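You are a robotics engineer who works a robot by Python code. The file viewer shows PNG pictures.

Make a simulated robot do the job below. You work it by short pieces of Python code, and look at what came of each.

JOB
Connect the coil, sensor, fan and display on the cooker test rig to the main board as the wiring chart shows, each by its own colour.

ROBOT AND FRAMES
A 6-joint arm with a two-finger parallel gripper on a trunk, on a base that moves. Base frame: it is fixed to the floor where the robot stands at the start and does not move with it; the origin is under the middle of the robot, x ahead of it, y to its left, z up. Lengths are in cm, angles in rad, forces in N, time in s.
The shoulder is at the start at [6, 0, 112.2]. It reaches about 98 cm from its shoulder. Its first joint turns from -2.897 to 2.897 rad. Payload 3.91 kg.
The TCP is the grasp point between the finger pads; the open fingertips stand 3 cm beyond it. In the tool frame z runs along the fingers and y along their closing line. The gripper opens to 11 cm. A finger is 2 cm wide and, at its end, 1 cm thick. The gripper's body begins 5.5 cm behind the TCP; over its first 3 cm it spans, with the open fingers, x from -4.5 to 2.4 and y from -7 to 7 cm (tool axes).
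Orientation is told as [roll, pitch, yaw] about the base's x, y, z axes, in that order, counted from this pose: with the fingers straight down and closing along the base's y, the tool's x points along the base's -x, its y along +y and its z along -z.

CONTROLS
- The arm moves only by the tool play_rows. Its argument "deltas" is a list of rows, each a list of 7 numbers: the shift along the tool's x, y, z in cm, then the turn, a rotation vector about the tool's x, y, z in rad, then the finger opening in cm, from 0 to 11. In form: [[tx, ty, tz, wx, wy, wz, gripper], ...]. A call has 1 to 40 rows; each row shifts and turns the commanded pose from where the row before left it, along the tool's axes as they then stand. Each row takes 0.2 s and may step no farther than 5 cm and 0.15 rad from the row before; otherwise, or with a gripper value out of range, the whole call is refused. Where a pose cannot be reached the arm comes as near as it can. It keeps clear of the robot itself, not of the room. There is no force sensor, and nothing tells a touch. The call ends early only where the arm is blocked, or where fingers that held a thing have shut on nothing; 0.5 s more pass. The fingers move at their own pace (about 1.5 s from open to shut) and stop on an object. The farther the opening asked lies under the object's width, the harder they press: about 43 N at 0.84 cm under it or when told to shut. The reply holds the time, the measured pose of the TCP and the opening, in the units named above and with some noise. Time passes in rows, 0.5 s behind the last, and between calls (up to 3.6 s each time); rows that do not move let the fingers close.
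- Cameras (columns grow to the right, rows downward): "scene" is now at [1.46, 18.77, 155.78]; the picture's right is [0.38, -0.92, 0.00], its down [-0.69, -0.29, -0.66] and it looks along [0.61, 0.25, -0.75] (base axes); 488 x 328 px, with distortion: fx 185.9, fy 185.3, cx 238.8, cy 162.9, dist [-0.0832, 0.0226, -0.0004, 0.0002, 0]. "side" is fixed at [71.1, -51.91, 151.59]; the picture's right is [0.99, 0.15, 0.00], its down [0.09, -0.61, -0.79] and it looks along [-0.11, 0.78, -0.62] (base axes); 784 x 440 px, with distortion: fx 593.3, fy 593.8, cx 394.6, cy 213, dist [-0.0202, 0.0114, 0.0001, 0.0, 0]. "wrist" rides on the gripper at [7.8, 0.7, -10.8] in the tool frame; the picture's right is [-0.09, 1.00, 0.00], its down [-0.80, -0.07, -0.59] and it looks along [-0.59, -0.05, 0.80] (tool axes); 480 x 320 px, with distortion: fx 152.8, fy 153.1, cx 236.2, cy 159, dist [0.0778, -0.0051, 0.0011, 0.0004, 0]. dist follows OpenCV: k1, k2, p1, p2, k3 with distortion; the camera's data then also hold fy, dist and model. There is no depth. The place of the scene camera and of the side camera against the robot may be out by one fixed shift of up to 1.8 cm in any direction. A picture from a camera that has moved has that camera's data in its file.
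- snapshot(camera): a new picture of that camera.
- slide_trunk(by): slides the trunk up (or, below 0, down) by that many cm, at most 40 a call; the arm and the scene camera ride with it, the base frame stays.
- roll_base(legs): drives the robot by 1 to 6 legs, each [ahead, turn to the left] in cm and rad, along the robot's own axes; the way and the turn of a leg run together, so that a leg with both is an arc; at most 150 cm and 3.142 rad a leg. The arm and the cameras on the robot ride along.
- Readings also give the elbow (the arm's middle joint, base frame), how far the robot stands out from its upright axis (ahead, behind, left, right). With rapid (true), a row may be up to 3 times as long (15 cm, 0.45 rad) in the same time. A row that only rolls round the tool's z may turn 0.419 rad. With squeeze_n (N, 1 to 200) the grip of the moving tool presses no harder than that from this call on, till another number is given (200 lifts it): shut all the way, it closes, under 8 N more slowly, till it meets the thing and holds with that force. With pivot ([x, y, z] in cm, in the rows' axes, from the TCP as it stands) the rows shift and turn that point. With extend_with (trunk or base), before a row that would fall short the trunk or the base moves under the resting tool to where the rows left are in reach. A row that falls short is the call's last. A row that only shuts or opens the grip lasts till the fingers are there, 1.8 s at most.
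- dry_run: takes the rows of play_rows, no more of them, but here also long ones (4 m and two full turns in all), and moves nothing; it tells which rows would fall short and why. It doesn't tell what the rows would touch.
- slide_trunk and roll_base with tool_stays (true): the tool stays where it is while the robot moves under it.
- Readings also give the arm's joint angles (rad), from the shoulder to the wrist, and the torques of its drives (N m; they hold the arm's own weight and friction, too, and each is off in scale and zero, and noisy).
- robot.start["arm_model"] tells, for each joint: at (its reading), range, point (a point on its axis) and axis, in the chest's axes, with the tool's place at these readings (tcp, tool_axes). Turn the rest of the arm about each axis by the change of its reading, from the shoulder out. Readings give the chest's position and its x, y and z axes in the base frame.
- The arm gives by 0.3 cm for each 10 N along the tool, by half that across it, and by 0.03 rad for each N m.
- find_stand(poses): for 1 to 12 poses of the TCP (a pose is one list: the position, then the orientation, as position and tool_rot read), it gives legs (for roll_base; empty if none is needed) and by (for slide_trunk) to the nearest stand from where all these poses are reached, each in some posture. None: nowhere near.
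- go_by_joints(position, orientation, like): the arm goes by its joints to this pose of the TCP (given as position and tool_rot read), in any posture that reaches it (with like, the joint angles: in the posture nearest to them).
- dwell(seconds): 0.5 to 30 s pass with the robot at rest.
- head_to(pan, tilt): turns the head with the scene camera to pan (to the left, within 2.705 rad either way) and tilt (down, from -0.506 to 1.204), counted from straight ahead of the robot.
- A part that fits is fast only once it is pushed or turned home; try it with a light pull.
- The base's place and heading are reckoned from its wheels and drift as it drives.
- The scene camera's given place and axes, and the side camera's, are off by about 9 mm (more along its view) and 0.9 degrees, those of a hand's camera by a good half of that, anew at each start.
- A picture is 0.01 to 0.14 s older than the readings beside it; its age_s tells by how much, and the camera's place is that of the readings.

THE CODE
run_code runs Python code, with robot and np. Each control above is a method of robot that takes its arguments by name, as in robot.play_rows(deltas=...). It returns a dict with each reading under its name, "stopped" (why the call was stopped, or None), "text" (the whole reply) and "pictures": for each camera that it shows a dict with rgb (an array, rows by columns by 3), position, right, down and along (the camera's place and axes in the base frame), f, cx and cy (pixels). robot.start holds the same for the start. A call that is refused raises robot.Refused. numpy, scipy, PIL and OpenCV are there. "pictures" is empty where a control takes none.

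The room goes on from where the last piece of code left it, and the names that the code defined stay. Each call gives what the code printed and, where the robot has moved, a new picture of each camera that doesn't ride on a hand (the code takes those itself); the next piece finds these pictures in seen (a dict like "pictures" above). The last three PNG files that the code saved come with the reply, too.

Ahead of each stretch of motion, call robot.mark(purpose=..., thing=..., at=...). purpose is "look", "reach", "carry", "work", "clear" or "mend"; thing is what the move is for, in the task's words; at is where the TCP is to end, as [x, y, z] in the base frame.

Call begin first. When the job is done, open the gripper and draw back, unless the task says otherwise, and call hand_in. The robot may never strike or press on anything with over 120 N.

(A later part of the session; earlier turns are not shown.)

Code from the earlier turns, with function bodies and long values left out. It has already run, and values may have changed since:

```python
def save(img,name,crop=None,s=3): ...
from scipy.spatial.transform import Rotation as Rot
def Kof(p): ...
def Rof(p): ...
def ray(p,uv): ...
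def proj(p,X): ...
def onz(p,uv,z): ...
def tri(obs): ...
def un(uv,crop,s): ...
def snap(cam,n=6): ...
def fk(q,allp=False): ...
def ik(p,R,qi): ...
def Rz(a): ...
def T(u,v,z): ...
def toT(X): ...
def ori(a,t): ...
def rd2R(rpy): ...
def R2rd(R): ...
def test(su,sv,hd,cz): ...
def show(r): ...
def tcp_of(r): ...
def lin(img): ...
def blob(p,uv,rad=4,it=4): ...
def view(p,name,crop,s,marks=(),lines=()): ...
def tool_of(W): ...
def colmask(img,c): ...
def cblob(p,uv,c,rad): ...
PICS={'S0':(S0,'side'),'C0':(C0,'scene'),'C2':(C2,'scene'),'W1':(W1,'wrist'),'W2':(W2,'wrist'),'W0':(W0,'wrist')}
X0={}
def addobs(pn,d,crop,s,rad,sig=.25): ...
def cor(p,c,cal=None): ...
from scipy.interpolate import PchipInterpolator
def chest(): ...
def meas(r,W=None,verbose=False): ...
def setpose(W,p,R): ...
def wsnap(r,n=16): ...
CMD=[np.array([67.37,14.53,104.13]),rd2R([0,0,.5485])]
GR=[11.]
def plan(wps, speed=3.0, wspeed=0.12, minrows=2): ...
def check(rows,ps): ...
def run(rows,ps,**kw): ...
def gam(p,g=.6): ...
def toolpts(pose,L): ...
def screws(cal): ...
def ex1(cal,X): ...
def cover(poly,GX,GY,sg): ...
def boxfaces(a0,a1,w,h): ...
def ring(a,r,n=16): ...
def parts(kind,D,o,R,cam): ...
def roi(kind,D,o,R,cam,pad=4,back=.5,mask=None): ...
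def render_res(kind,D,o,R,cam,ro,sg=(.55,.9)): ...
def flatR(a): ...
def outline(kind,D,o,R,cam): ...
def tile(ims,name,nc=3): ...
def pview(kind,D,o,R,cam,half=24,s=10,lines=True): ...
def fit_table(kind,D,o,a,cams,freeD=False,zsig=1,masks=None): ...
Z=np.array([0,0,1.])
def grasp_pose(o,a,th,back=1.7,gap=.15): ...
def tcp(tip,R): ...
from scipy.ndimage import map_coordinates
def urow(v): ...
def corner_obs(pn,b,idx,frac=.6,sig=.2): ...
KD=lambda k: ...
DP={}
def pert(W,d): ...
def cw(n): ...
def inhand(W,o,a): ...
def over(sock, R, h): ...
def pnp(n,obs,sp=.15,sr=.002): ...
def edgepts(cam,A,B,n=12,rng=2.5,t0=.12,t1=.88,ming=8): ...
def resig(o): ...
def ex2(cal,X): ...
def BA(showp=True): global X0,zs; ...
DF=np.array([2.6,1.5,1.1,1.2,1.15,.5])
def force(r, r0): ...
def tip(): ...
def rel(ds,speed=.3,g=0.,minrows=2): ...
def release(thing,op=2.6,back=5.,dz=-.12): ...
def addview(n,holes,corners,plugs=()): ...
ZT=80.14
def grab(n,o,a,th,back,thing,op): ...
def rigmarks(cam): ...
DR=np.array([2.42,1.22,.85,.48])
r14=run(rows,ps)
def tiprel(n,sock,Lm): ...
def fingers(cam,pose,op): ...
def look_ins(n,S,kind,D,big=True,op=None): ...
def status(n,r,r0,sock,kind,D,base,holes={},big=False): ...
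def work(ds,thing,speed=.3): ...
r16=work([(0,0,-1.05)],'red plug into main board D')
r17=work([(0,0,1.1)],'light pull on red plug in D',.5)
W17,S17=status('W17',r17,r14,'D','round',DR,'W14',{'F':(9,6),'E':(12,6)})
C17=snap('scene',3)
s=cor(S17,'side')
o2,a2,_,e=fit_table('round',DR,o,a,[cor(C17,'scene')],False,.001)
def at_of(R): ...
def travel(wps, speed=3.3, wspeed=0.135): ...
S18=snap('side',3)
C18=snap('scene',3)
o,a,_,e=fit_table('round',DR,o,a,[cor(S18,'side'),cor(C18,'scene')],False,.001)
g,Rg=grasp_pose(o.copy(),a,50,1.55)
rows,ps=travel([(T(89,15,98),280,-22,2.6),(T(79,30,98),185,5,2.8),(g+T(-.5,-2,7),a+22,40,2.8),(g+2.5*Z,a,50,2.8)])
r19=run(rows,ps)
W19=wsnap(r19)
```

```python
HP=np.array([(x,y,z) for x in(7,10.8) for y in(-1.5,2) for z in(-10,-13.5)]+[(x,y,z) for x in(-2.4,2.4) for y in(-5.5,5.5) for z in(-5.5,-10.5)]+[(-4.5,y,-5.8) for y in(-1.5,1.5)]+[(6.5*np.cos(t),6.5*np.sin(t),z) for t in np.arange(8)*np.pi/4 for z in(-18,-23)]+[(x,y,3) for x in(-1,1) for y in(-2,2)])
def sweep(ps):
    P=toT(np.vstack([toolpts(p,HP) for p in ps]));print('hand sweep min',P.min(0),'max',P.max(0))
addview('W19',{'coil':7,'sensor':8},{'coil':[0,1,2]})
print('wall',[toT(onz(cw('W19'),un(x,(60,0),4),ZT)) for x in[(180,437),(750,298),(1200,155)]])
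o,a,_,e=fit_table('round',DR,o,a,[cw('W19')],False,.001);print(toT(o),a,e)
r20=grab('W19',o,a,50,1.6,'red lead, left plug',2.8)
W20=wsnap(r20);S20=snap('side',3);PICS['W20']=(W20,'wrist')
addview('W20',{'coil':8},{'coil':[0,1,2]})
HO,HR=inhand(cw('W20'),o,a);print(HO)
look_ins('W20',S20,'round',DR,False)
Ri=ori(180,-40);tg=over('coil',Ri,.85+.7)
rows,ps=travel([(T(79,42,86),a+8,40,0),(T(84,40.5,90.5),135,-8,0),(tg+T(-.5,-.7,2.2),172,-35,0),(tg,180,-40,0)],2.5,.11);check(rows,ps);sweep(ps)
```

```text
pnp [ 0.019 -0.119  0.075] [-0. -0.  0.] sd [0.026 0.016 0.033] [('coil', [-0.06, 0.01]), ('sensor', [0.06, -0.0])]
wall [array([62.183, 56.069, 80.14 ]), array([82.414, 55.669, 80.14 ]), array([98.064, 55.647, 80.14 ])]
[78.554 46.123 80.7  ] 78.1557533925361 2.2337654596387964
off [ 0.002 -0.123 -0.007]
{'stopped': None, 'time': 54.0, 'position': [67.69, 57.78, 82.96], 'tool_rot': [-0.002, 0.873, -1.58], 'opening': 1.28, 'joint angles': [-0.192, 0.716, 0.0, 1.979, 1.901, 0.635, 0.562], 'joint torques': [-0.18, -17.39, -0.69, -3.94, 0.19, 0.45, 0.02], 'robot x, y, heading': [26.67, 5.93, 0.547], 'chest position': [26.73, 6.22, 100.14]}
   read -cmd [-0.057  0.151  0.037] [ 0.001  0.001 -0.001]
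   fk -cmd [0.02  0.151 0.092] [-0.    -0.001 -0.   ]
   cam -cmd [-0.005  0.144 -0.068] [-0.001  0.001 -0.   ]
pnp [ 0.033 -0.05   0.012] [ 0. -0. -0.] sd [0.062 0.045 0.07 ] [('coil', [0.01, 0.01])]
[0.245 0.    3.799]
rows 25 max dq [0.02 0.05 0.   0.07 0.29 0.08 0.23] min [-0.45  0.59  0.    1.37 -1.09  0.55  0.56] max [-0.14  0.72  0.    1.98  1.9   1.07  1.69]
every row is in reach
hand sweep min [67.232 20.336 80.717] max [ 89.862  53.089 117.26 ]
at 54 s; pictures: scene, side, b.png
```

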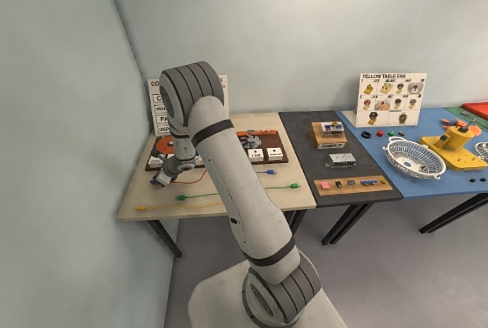

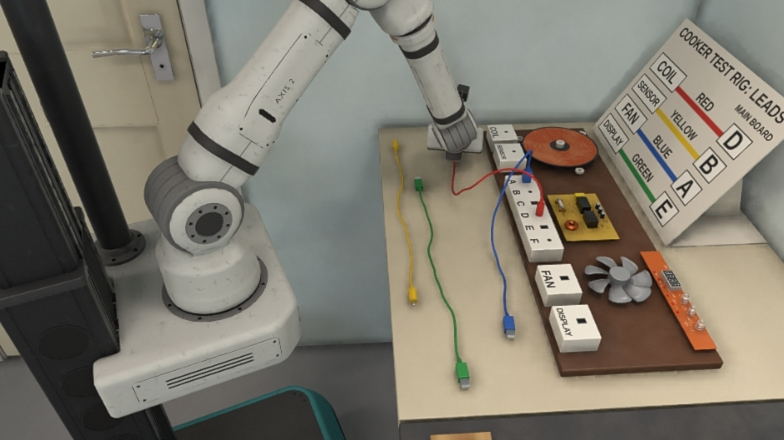

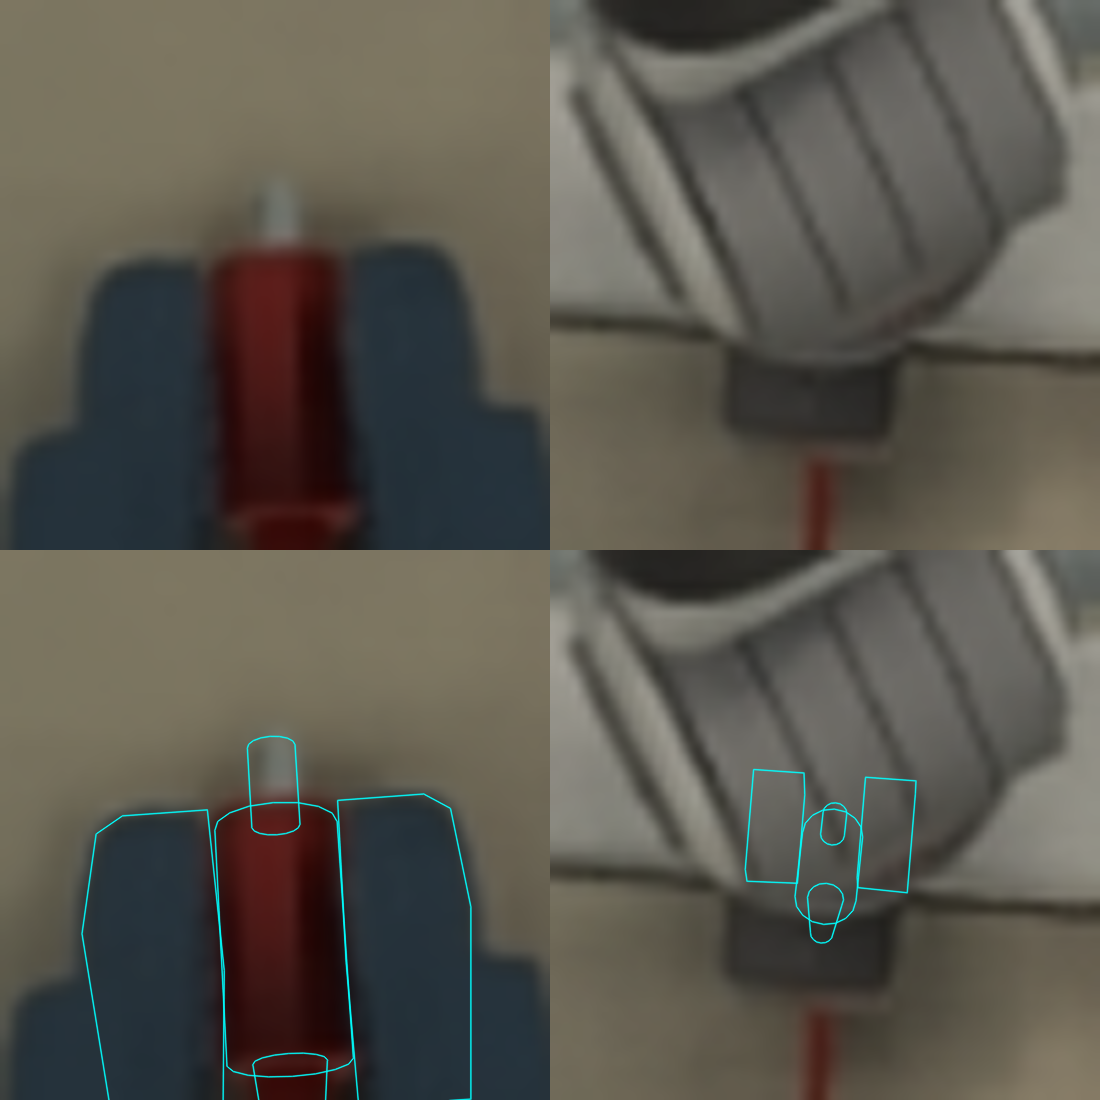

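```python
HO=HO+.08*HR[:,0]+[0,.05,0]
robot.mark(purpose='carry',thing='red lead, plug for the coil',at=tcp(tg,Ri))
r21=run(rows,ps)
W21=wsnap(r21,24);S21=snap('side',3);PICS['W21']=(W21,'wrist');look_ins('W21',S21,'round',DR);tiprel('W21','coil',.85)
```

```text
{'stopped': None, 'time': 59.5, 'position': [76.07, 61.33, 89.23], 'tool_rot': [-0.001, -0.696, 0.2], 'opening': 1.28, 'joint angles': [-0.456, 0.719, 0.0, 1.618, -1.084, 0.552, 1.688], 'joint torques': [-0.6, -20.57, -0.6, -6.03, -0.29, 0.09, 0.0], 'robot x, y, heading': [26.67, 5.93, 0.547], 'chest position': [26.73, 6.22, 100.13]}
   read -cmd [-0.257  0.116  0.019] [-0.001  0.002 -0.001]
   fk -cmd [-0.225  0.074 -0.025] [-0.002  0.002 -0.   ]
   cam -cmd [-0.182  0.084 -0.043] [-0.004  0.003 -0.001]
tip rel socket [-0.23   0.132  0.599] axis [-0.002 -0.002 -1.   ]
at 60 s; pictures: scene, side, a.png, b.png
```

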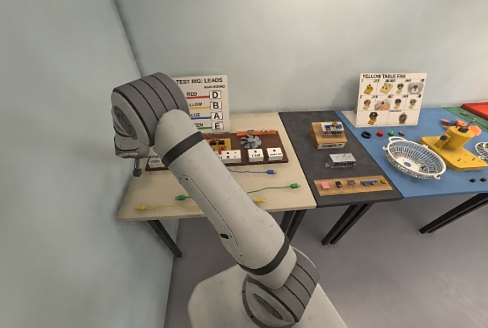

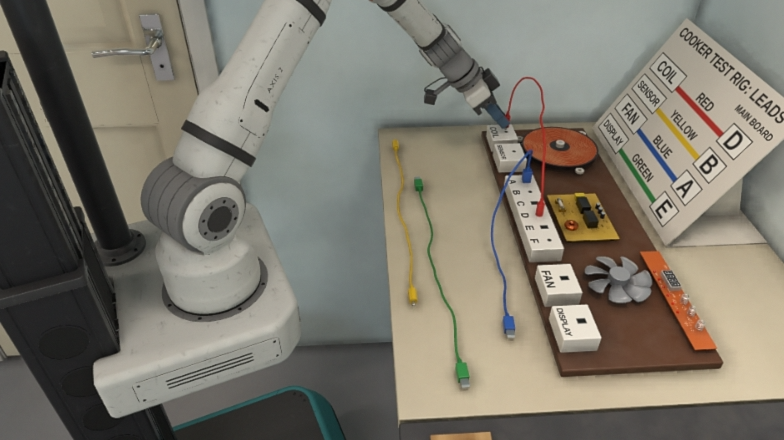

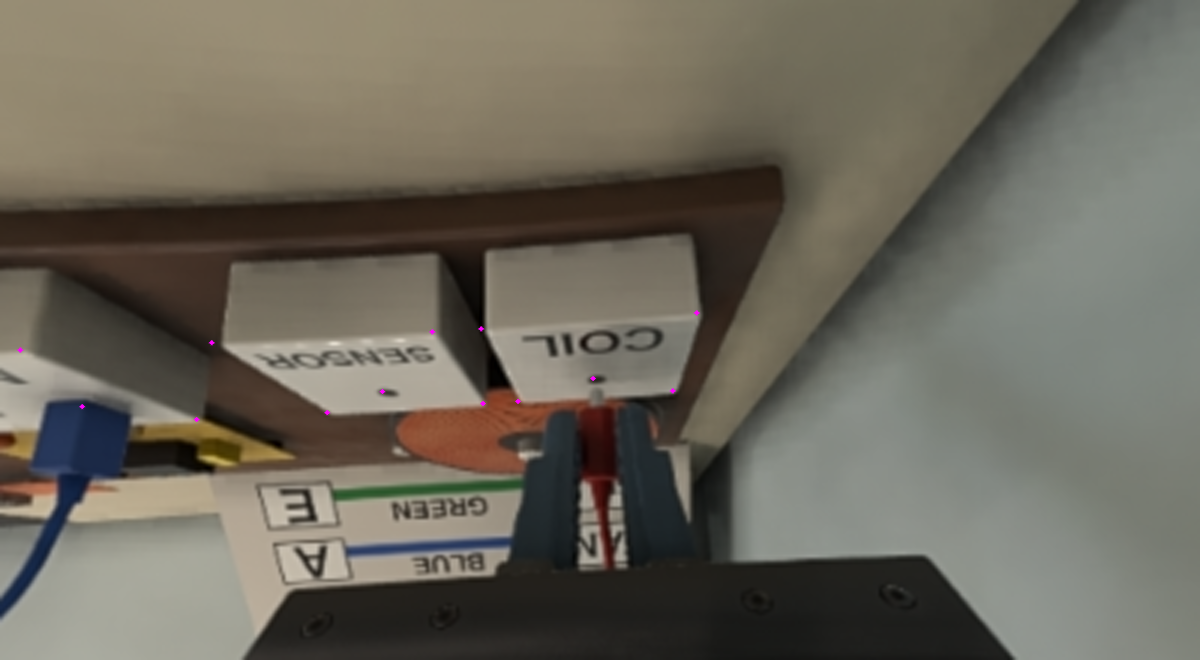

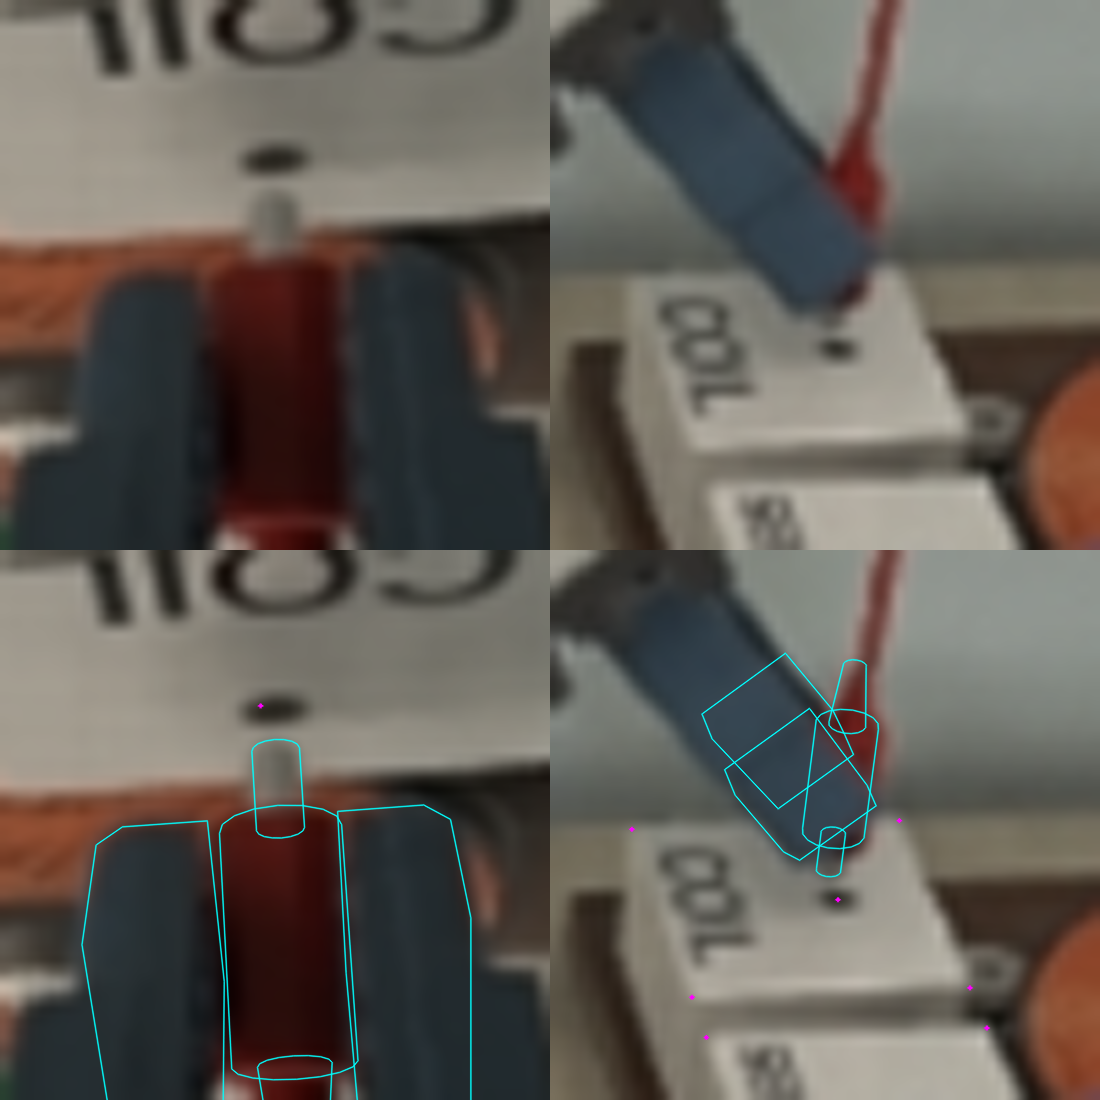

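```python
HO[1]=.02
addview('W21',{'coil':(5,2.3),'sensor':(6,3)},{})
d=tiprel('W21','coil',.85);look_ins('W21',S21,'round',DR,False)
```

```text
pnp [-0.072 -0.171 -0.02 ] [ 0.  0. -0.] sd [0.045 0.014 0.025] [('coil', [-0.0, 0.08]), ('sensor', [-0.03, -0.08])]
tip rel socket [-0.302 -0.068  0.578] axis [-0.002 -0.002 -1.   ]
at 60 s; pictures: b.png
```

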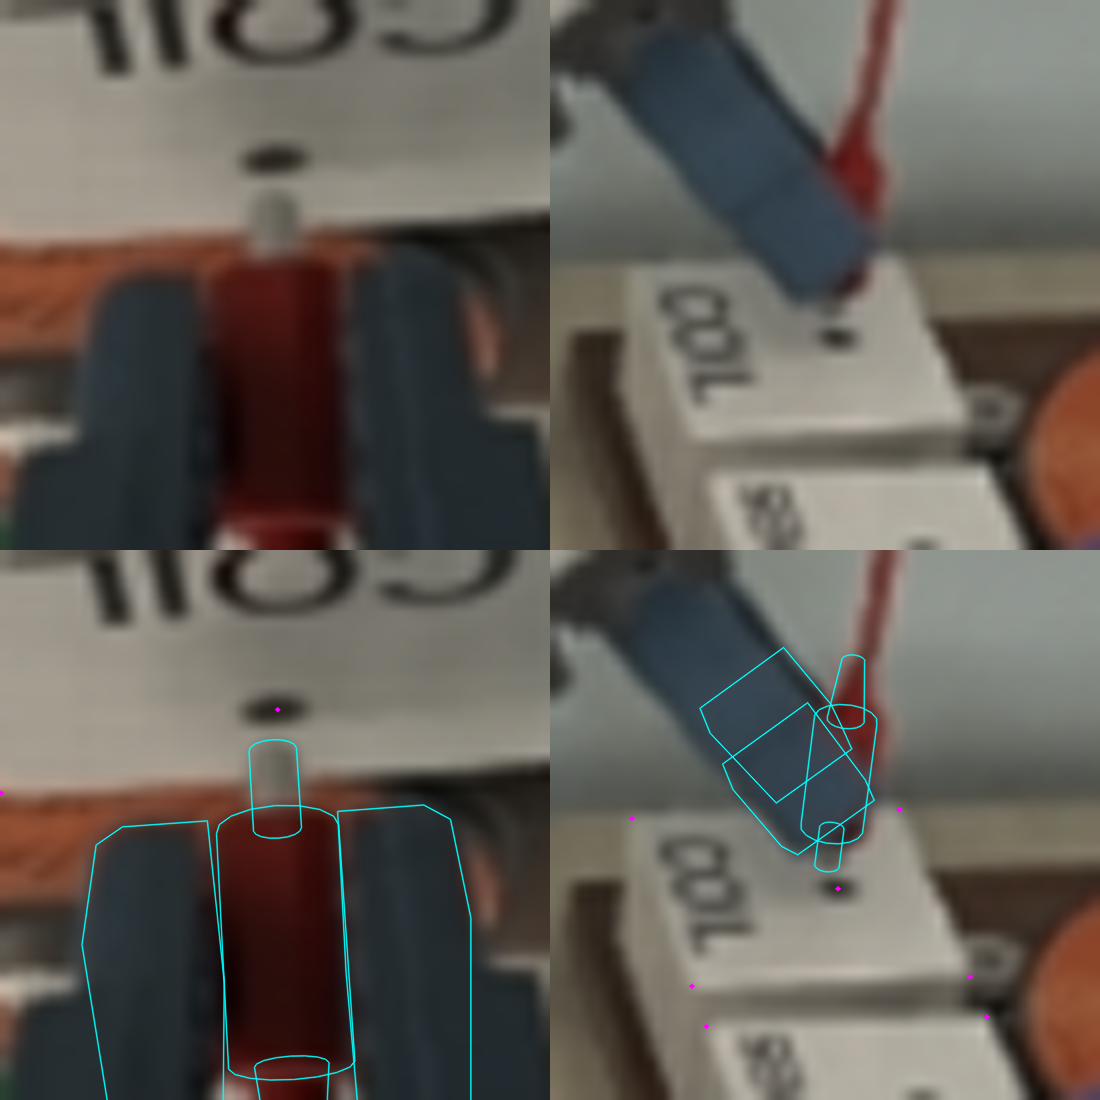

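```python
def sidezoom(n,S,kind,D,shifts,half=13,s=21):
    p,R=cw(n)['tool'];k=cor(S,'side');o=p+R@HO;c=proj(k,o+Z).round();cr=np.r_[c-[half,half+6],c+[half,half+6]]
    tile([view(k,None,cr,s)]+[view(k,None,cr,s,marks=rigmarks(k),lines=outline(kind,D,o+T(*d),R@HR,k)+fingers(k,(p+T(*d),R),D[1])) for d in shifts],'a.png',3)
sidezoom('W21',S21,'round',DR,[(0,0,0),(.15,0,-.05)])
k=cor(S21,'side');p,R=cw('W21')['tool'];I=k['img'];red=np.clip(I[...,0]-(I[...,1]+I[...,2])/2+5,0,None)
for h in(2.6,3,3.4,3.8,4.2):
    u,v=proj(k,p+R@(HO-h*HR[:,0]));xs=np.arange(-6,6.01,.25);w=map_coordinates(red,[np.full_like(xs,v),u+xs],order=1);print(h,(w@xs)/w.sum()*np.linalg.norm(p-k['position'])/k['f'])
```

```text
2.6 0.20658808672926623
3 0.15790892688904398
3.4 0.16643847019890018
3.8 0.1984209814947295
4.2 0.23052731765700293
at 60 s; pictures: a.png
```

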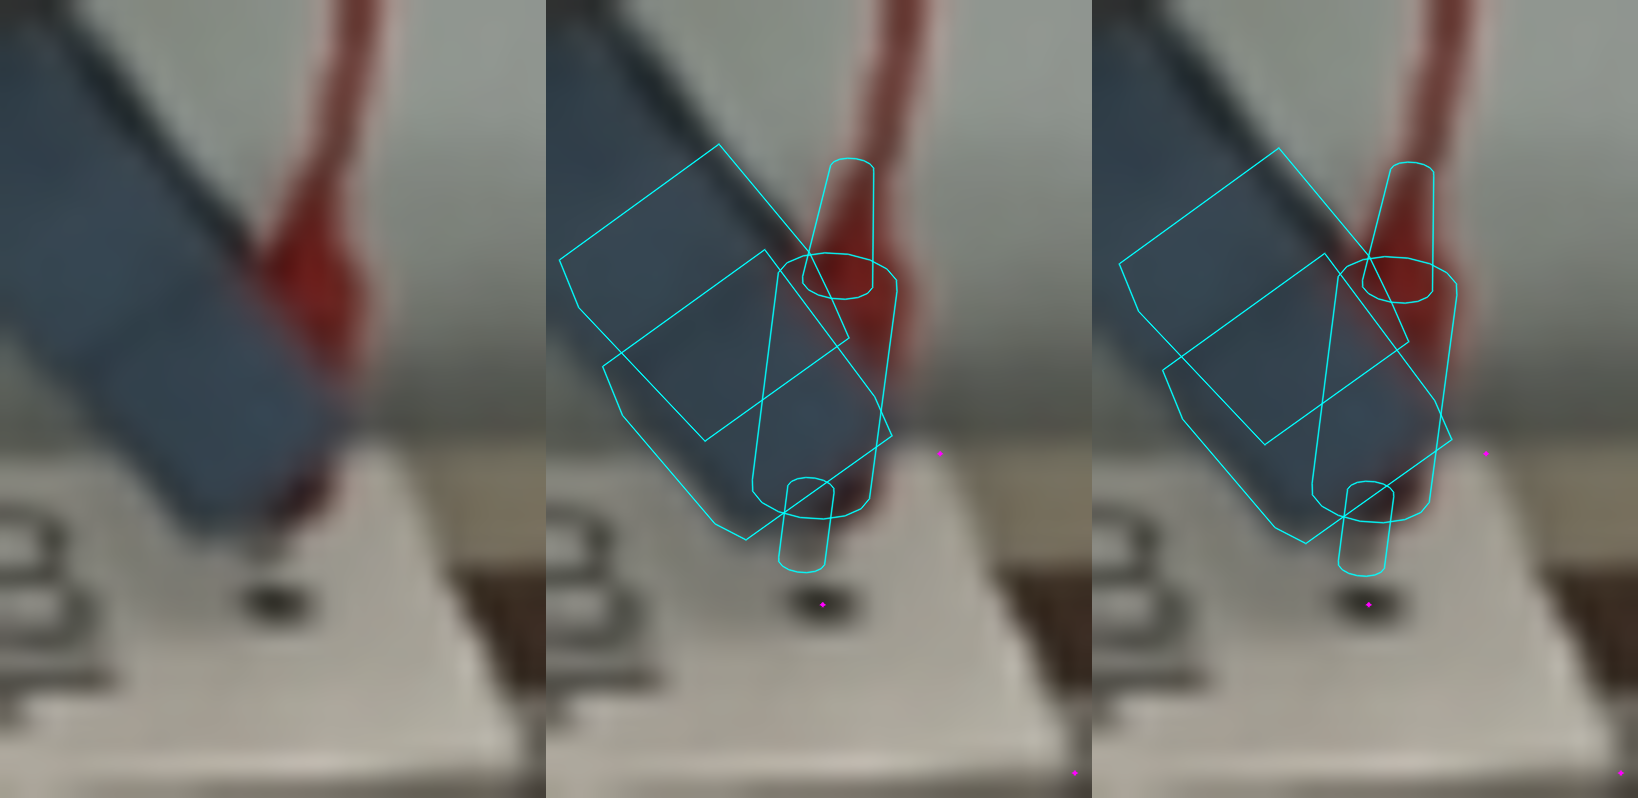

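```python
DP['W21'][:3]+=T(.11,0,-.04)
r22=work([(.19,.07,-.25),(.19,.07,-1.3)],'red plug into the coil socket')
W22,S22=status('W22',r22,r21,'coil','round',DR,'W21',{'sensor':(6,2.5)})
```

```text
{'stopped': None, 'time': 61.1, 'position': [76.39, 61.41, 88.37], 'tool_rot': [-0.003, -0.701, 0.198], 'opening': 1.28, 'joint angles': [-0.454, 0.738, 0.0, 1.611, -1.114, 0.548, 1.719], 'joint torques': [-0.99, -17.34, -0.39, -4.47, 0.07, -0.31, -0.07], 'robot x, y, heading': [26.67, 5.93, 0.547], 'chest position': [26.7, 6.19, 100.14]}
   read -cmd [-0.118  0.061  0.459] [-0.002 -0.003 -0.004]
   fk -cmd [-0.061  0.059  0.451] [-0.002 -0.005 -0.003]
   cam -cmd [-0.184  0.146  0.465] [-0.003 -0.005 -0.003]
pnp [-0.109 -0.185 -0.063] [ 0.  0. -0.] sd [0.1   0.034 0.043] [('sensor', [-0.03, -0.02])]
force [-0.347 -1.156  4.995] face rel socket [-0.027 -0.022  0.574]
at 61 s; pictures: scene, side, b.png
```

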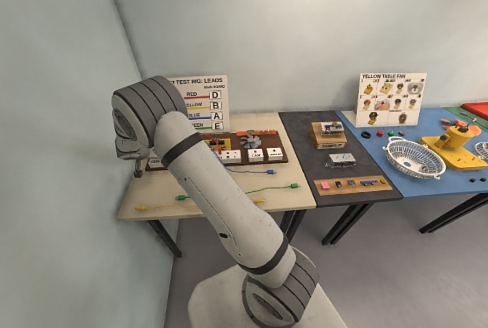

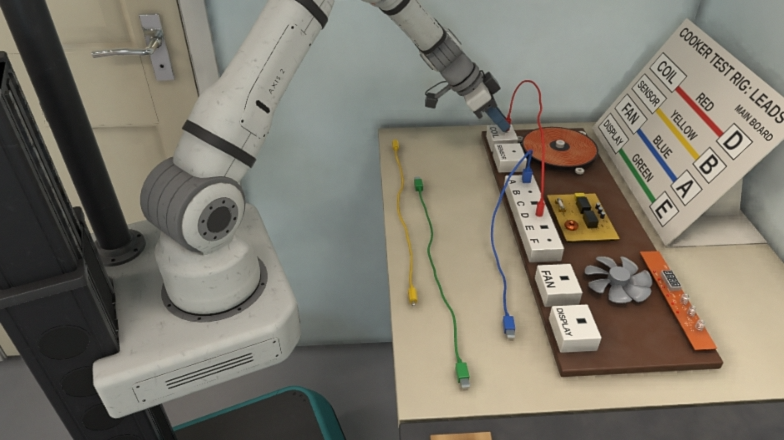

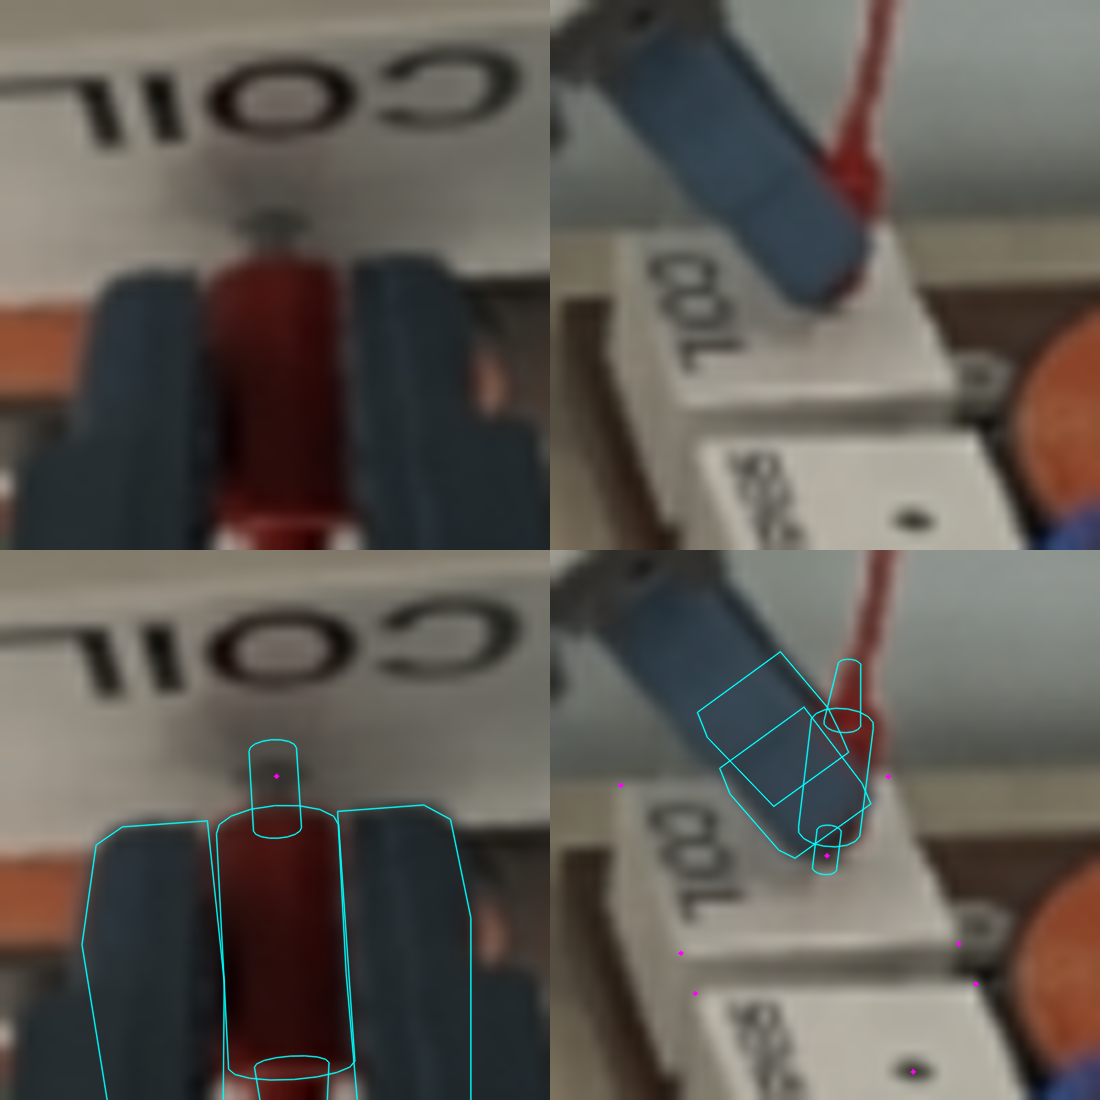

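```python
r23=work([(0,0,-1.15)],'red plug into the coil socket')
W23,S23=status('W23',r23,r21,'coil','round',DR,'W22',{'sensor':(6,2.5)})
```

```text
{'stopped': None, 'time': 62.2, 'position': [76.3, 61.37, 87.74], 'tool_rot': [-0.001, -0.716, 0.196], 'opening': 1.28, 'joint angles': [-0.456, 0.75, 0.0, 1.616, -1.161, 0.543, 1.772], 'joint torques': [-1.51, -10.21, -0.71, -1.52, 0.63, -0.64, 0.11], 'robot x, y, heading': [26.67, 5.93, 0.547], 'chest position': [26.66, 6.09, 100.24]}
   read -cmd [-0.214  0.04   0.979] [-0.001 -0.018 -0.005]
   fk -cmd [-0.027  0.104  0.907] [ 0.001 -0.016 -0.004]
   cam -cmd [-0.094  0.108  1.05 ] [-0.001 -0.017 -0.004]
pnp [-0.115 -0.213 -0.066] [ 0.  0. -0.] sd [0.102 0.034 0.04 ] [('sensor', [-0.03, -0.02])]
force [-1.746 -1.757 14.737] face rel socket [ 0.017 -0.049 -0.028]
at 62 s; pictures: scene, side, b.png
```

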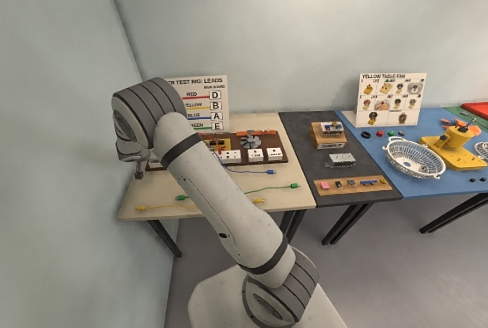

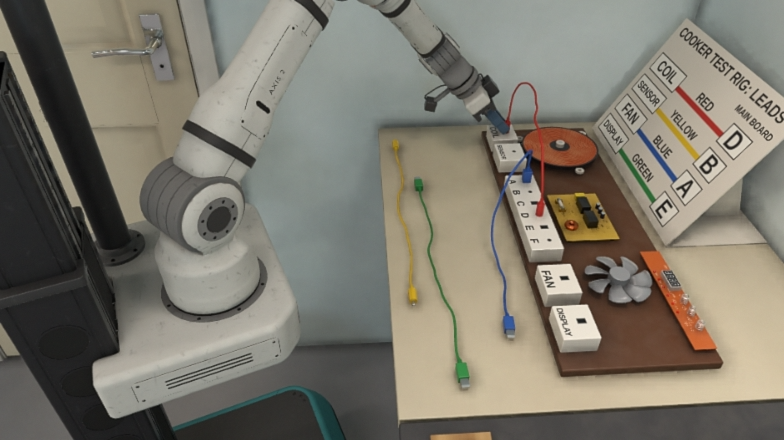

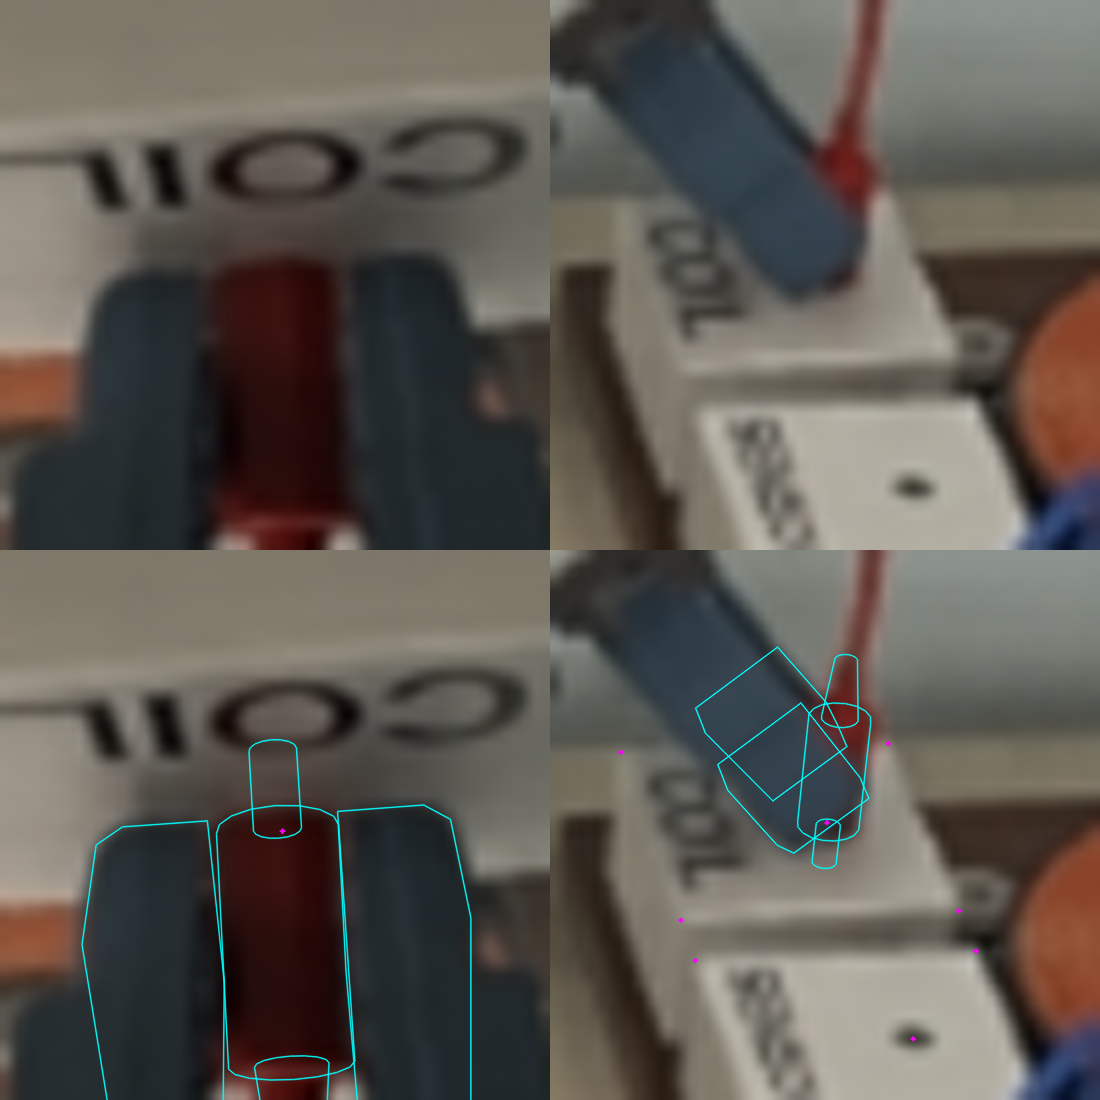

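```python
def presspull(dn,up,thing):
    sv=list(CMD);rows=[];ps=[]
    if dn: rows,ps=rel([(0,0,-dn)],.3);rows+=[[0,0,0,0,0,0,0.]]*2;ps+=[ps[-1]]*2;CMD[:]=ps[-1]
    a,b=rel([(0,0,up)],.5);CMD[:]=sv
    robot.mark(purpose='work',thing=thing,at=list(map(float,b[-1][0])));return run(rows+a,ps+b)
r24=presspull(.2,1.4,'red plug in the coil socket: seat and light pull')
W24,S24=status('W24',r24,r21,'coil','round',DR,'W22',{'sensor':(6,2.5)})
```

```text
{'stopped': None, 'time': 64.0, 'position': [76.34, 61.38, 87.83], 'tool_rot': [-0.007, -0.694, 0.2], 'opening': 1.28, 'joint angles': [-0.454, 0.747, 0.0, 1.607, -1.105, 0.546, 1.71], 'joint torques': [-0.16, -23.47, -0.86, -7.71, -0.74, -0.24, 0.11], 'robot x, y, heading': [26.67, 5.93, 0.547], 'chest position': [26.74, 6.2, 100.16]}
   read -cmd [-0.173  0.042 -0.131] [-0.005  0.004 -0.004]
   fk -cmd [-0.112  0.115 -0.123] [-0.005  0.003 -0.001]
   cam -cmd [-0.143  0.031 -0.185] [-0.005  0.004 -0.004]
pnp [-0.088 -0.14  -0.054] [ 0.  0. -0.] sd [0.098 0.033 0.041] [('sensor', [-0.03, -0.02])]
force [-1.884 -1.526 -2.903] face rel socket [-0.053 -0.011  0.01 ]
at 64 s; pictures: scene, side, b.png
```

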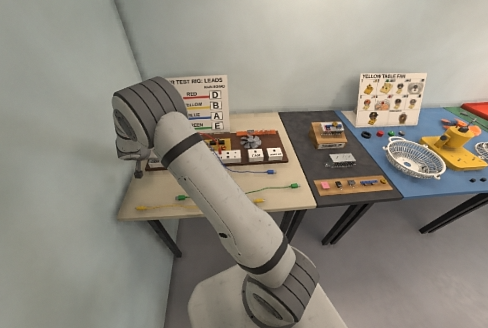

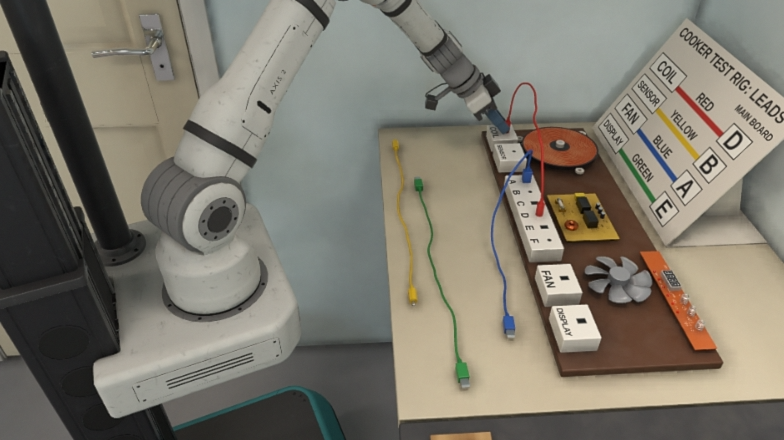

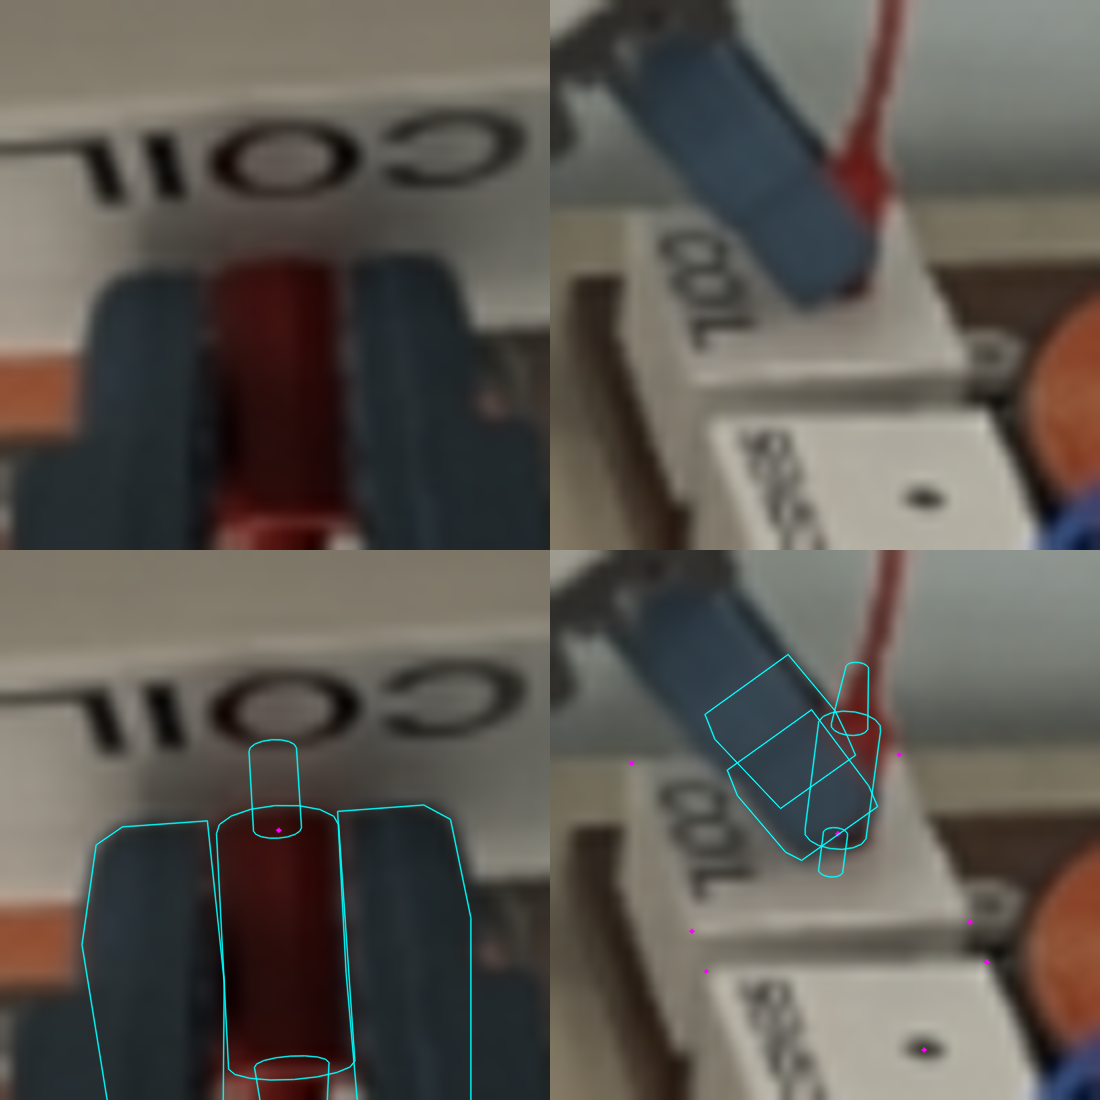

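```python
r25=release('red plug in the coil socket',2.4,5.,-.1)
W25=wsnap(r25,24);S25=snap('side',3);C25=snap('scene',3);PICS['W25']=(W25,'wrist')
addview('W25',{'sensor':(5,3)},{})
def seated(sock,a=90):
    h=flatR(a)[:,0];y=np.cross(h,Z);return X0[sock]-.1*Z,np.array([-Z,y,np.cross(-Z,y)]).T
def seatview(items,name='b.png',half=20,s=9):
    ims=[[],[]]
    for sock,cam in items:
        kd=('flat',DF) if sock in('A','E','fan','disp') else('round',DR)
        for i in(0,1): ims[i].append(pview(*kd,*seated(sock,89.4),cam,half,s,bool(i)))
    tile(ims[0]+ims[1],name,len(items))
seatview([('coil',cw('W25')),('coil',cor(S25,'side')),('D',cor(S25,'side')),('A',cor(S25,'side'))])
view(W25,'a.png',(0,0,480,320),3,marks=rigmarks(cw('W25')))
o,a=X0['yL'].copy(),89.3;g,Rg=grasp_pose(o.copy(),a,50,1.7)
rows,ps=travel([(T(77,41,90),140,0,2.8),(g+T(1.5,-3,5.5),a+15,38,2.8),(g+2.5*Z,a,50,2.8)]);check(rows,ps);sweep(ps)
```

```text
{'stopped': None, 'time': 66.1, 'position': [73.33, 60.77, 91.78], 'tool_rot': [0.003, -0.703, 0.194], 'opening': 2.45, 'joint angles': [-0.492, 0.641, 0.0, 1.684, -1.072, 0.579, 1.705], 'joint torques': [-0.66, -18.92, -0.36, -6.1, -0.28, 0.09, 0.03], 'robot x, y, heading': [26.67, 5.93, 0.547], 'chest position': [26.73, 6.19, 100.19]}
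   read -cmd [-0.03   0.042  0.089] [ 0.002 -0.005 -0.004]
   fk -cmd [0.013 0.011 0.101] [ 0.004 -0.003 -0.003]
   cam -cmd [-0.054  0.075  0.049] [ 0.003 -0.003 -0.003]
pnp [-0.082 -0.191 -0.02 ] [-0.  0. -0.] sd [0.092 0.03  0.051] [('sensor', [-0.04, -0.01])]
rows 20 max dq [0.02 0.03 0.   0.08 0.28 0.07 0.19] min [-0.49  0.5   0.    1.55 -1.07  0.58  0.45] max [-0.29  0.64  0.    2.2   1.95  0.97  1.7 ]
every row is in reach
hand sweep min [58.534 23.192 82.752] max [ 86.486  51.905 116.753]
at 66 s; pictures: scene, side, b.png, a.png
```

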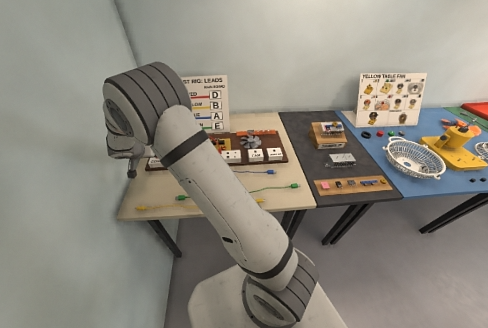

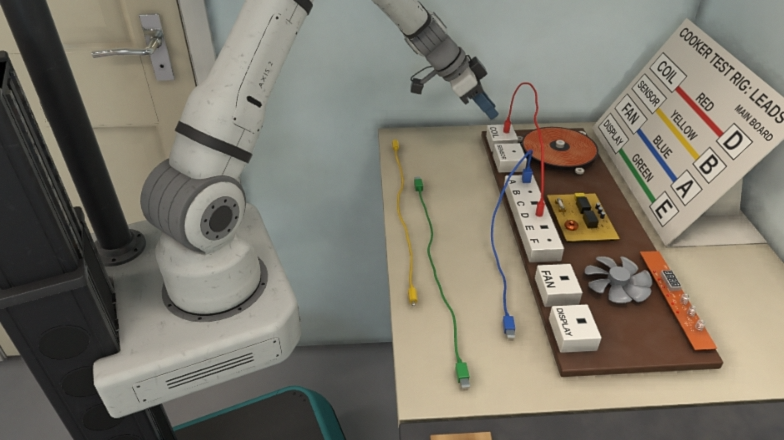

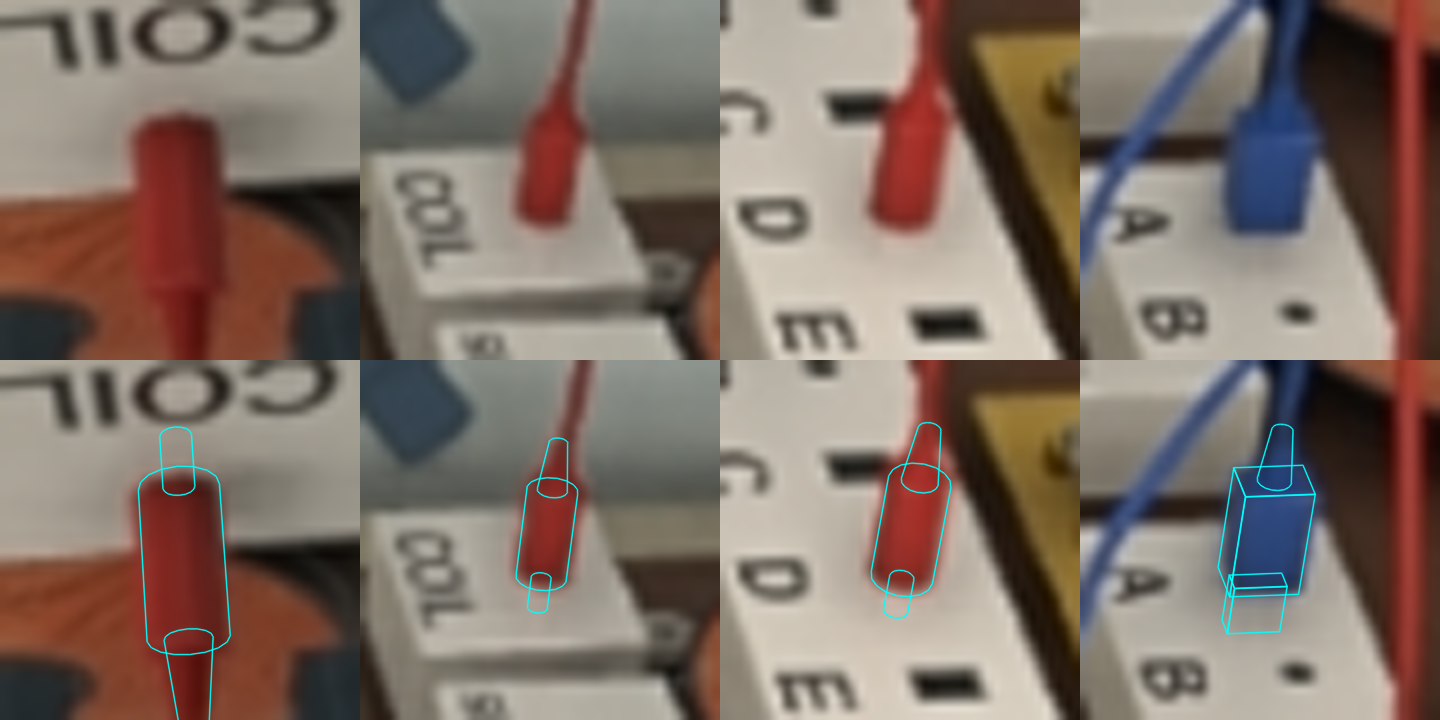

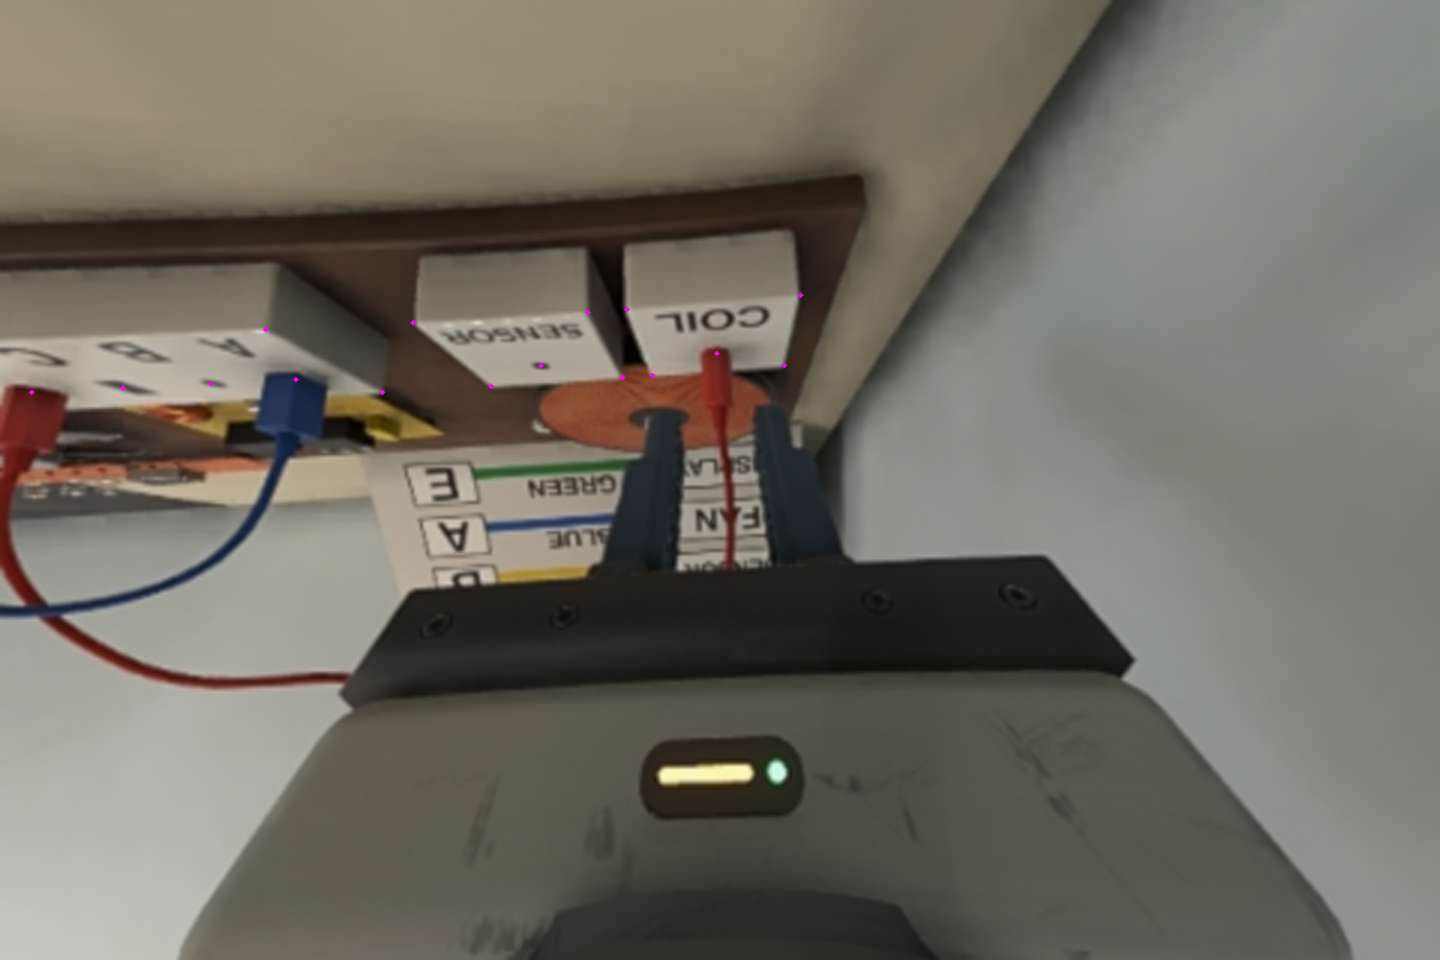

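```python
robot.mark(purpose='reach',thing='yellow lead, left plug',at=tcp(g,Rg))
r26=run(rows,ps)
W26=wsnap(r26);S26=snap('side',3);PICS['W26']=(W26,'wrist')
o,a,_,e=fit_table('round',DR,o,a,[cw('W26')],False,.001);print(toT(o),a,e)
view(W26,'a.png',(130,20,480,210),4,marks=rigmarks(cw('W26')),lines=outline('round',DR,o,flatR(a),cw('W26')))
```

```text
{'stopped': None, 'time': 70.6, 'position': [55.01, 57.3, 85.34], 'tool_rot': [0.0, 0.872, -1.381], 'opening': 2.76, 'joint angles': [-0.347, 0.572, 0.0, 2.203, 1.955, 0.677, 0.45], 'joint torques': [0.0, -15.2, -0.63, -3.53, 0.23, 0.74, -0.03], 'robot x, y, heading': [26.67, 5.93, 0.547], 'chest position': [26.74, 6.2, 100.19]}
   read -cmd [ 0.049  0.013 -0.106] [-0.001  0.     0.002]
   fk -cmd [-0.02  -0.006 -0.008] [-0.001  0.001 -0.002]
   cam -cmd [ 0.052  0.187 -0.009] [-0.    -0.001  0.002]
[65.185 48.739 80.702] 87.93946813555453 2.7681456267759907
at 71 s; pictures: scene, side, a.png
```

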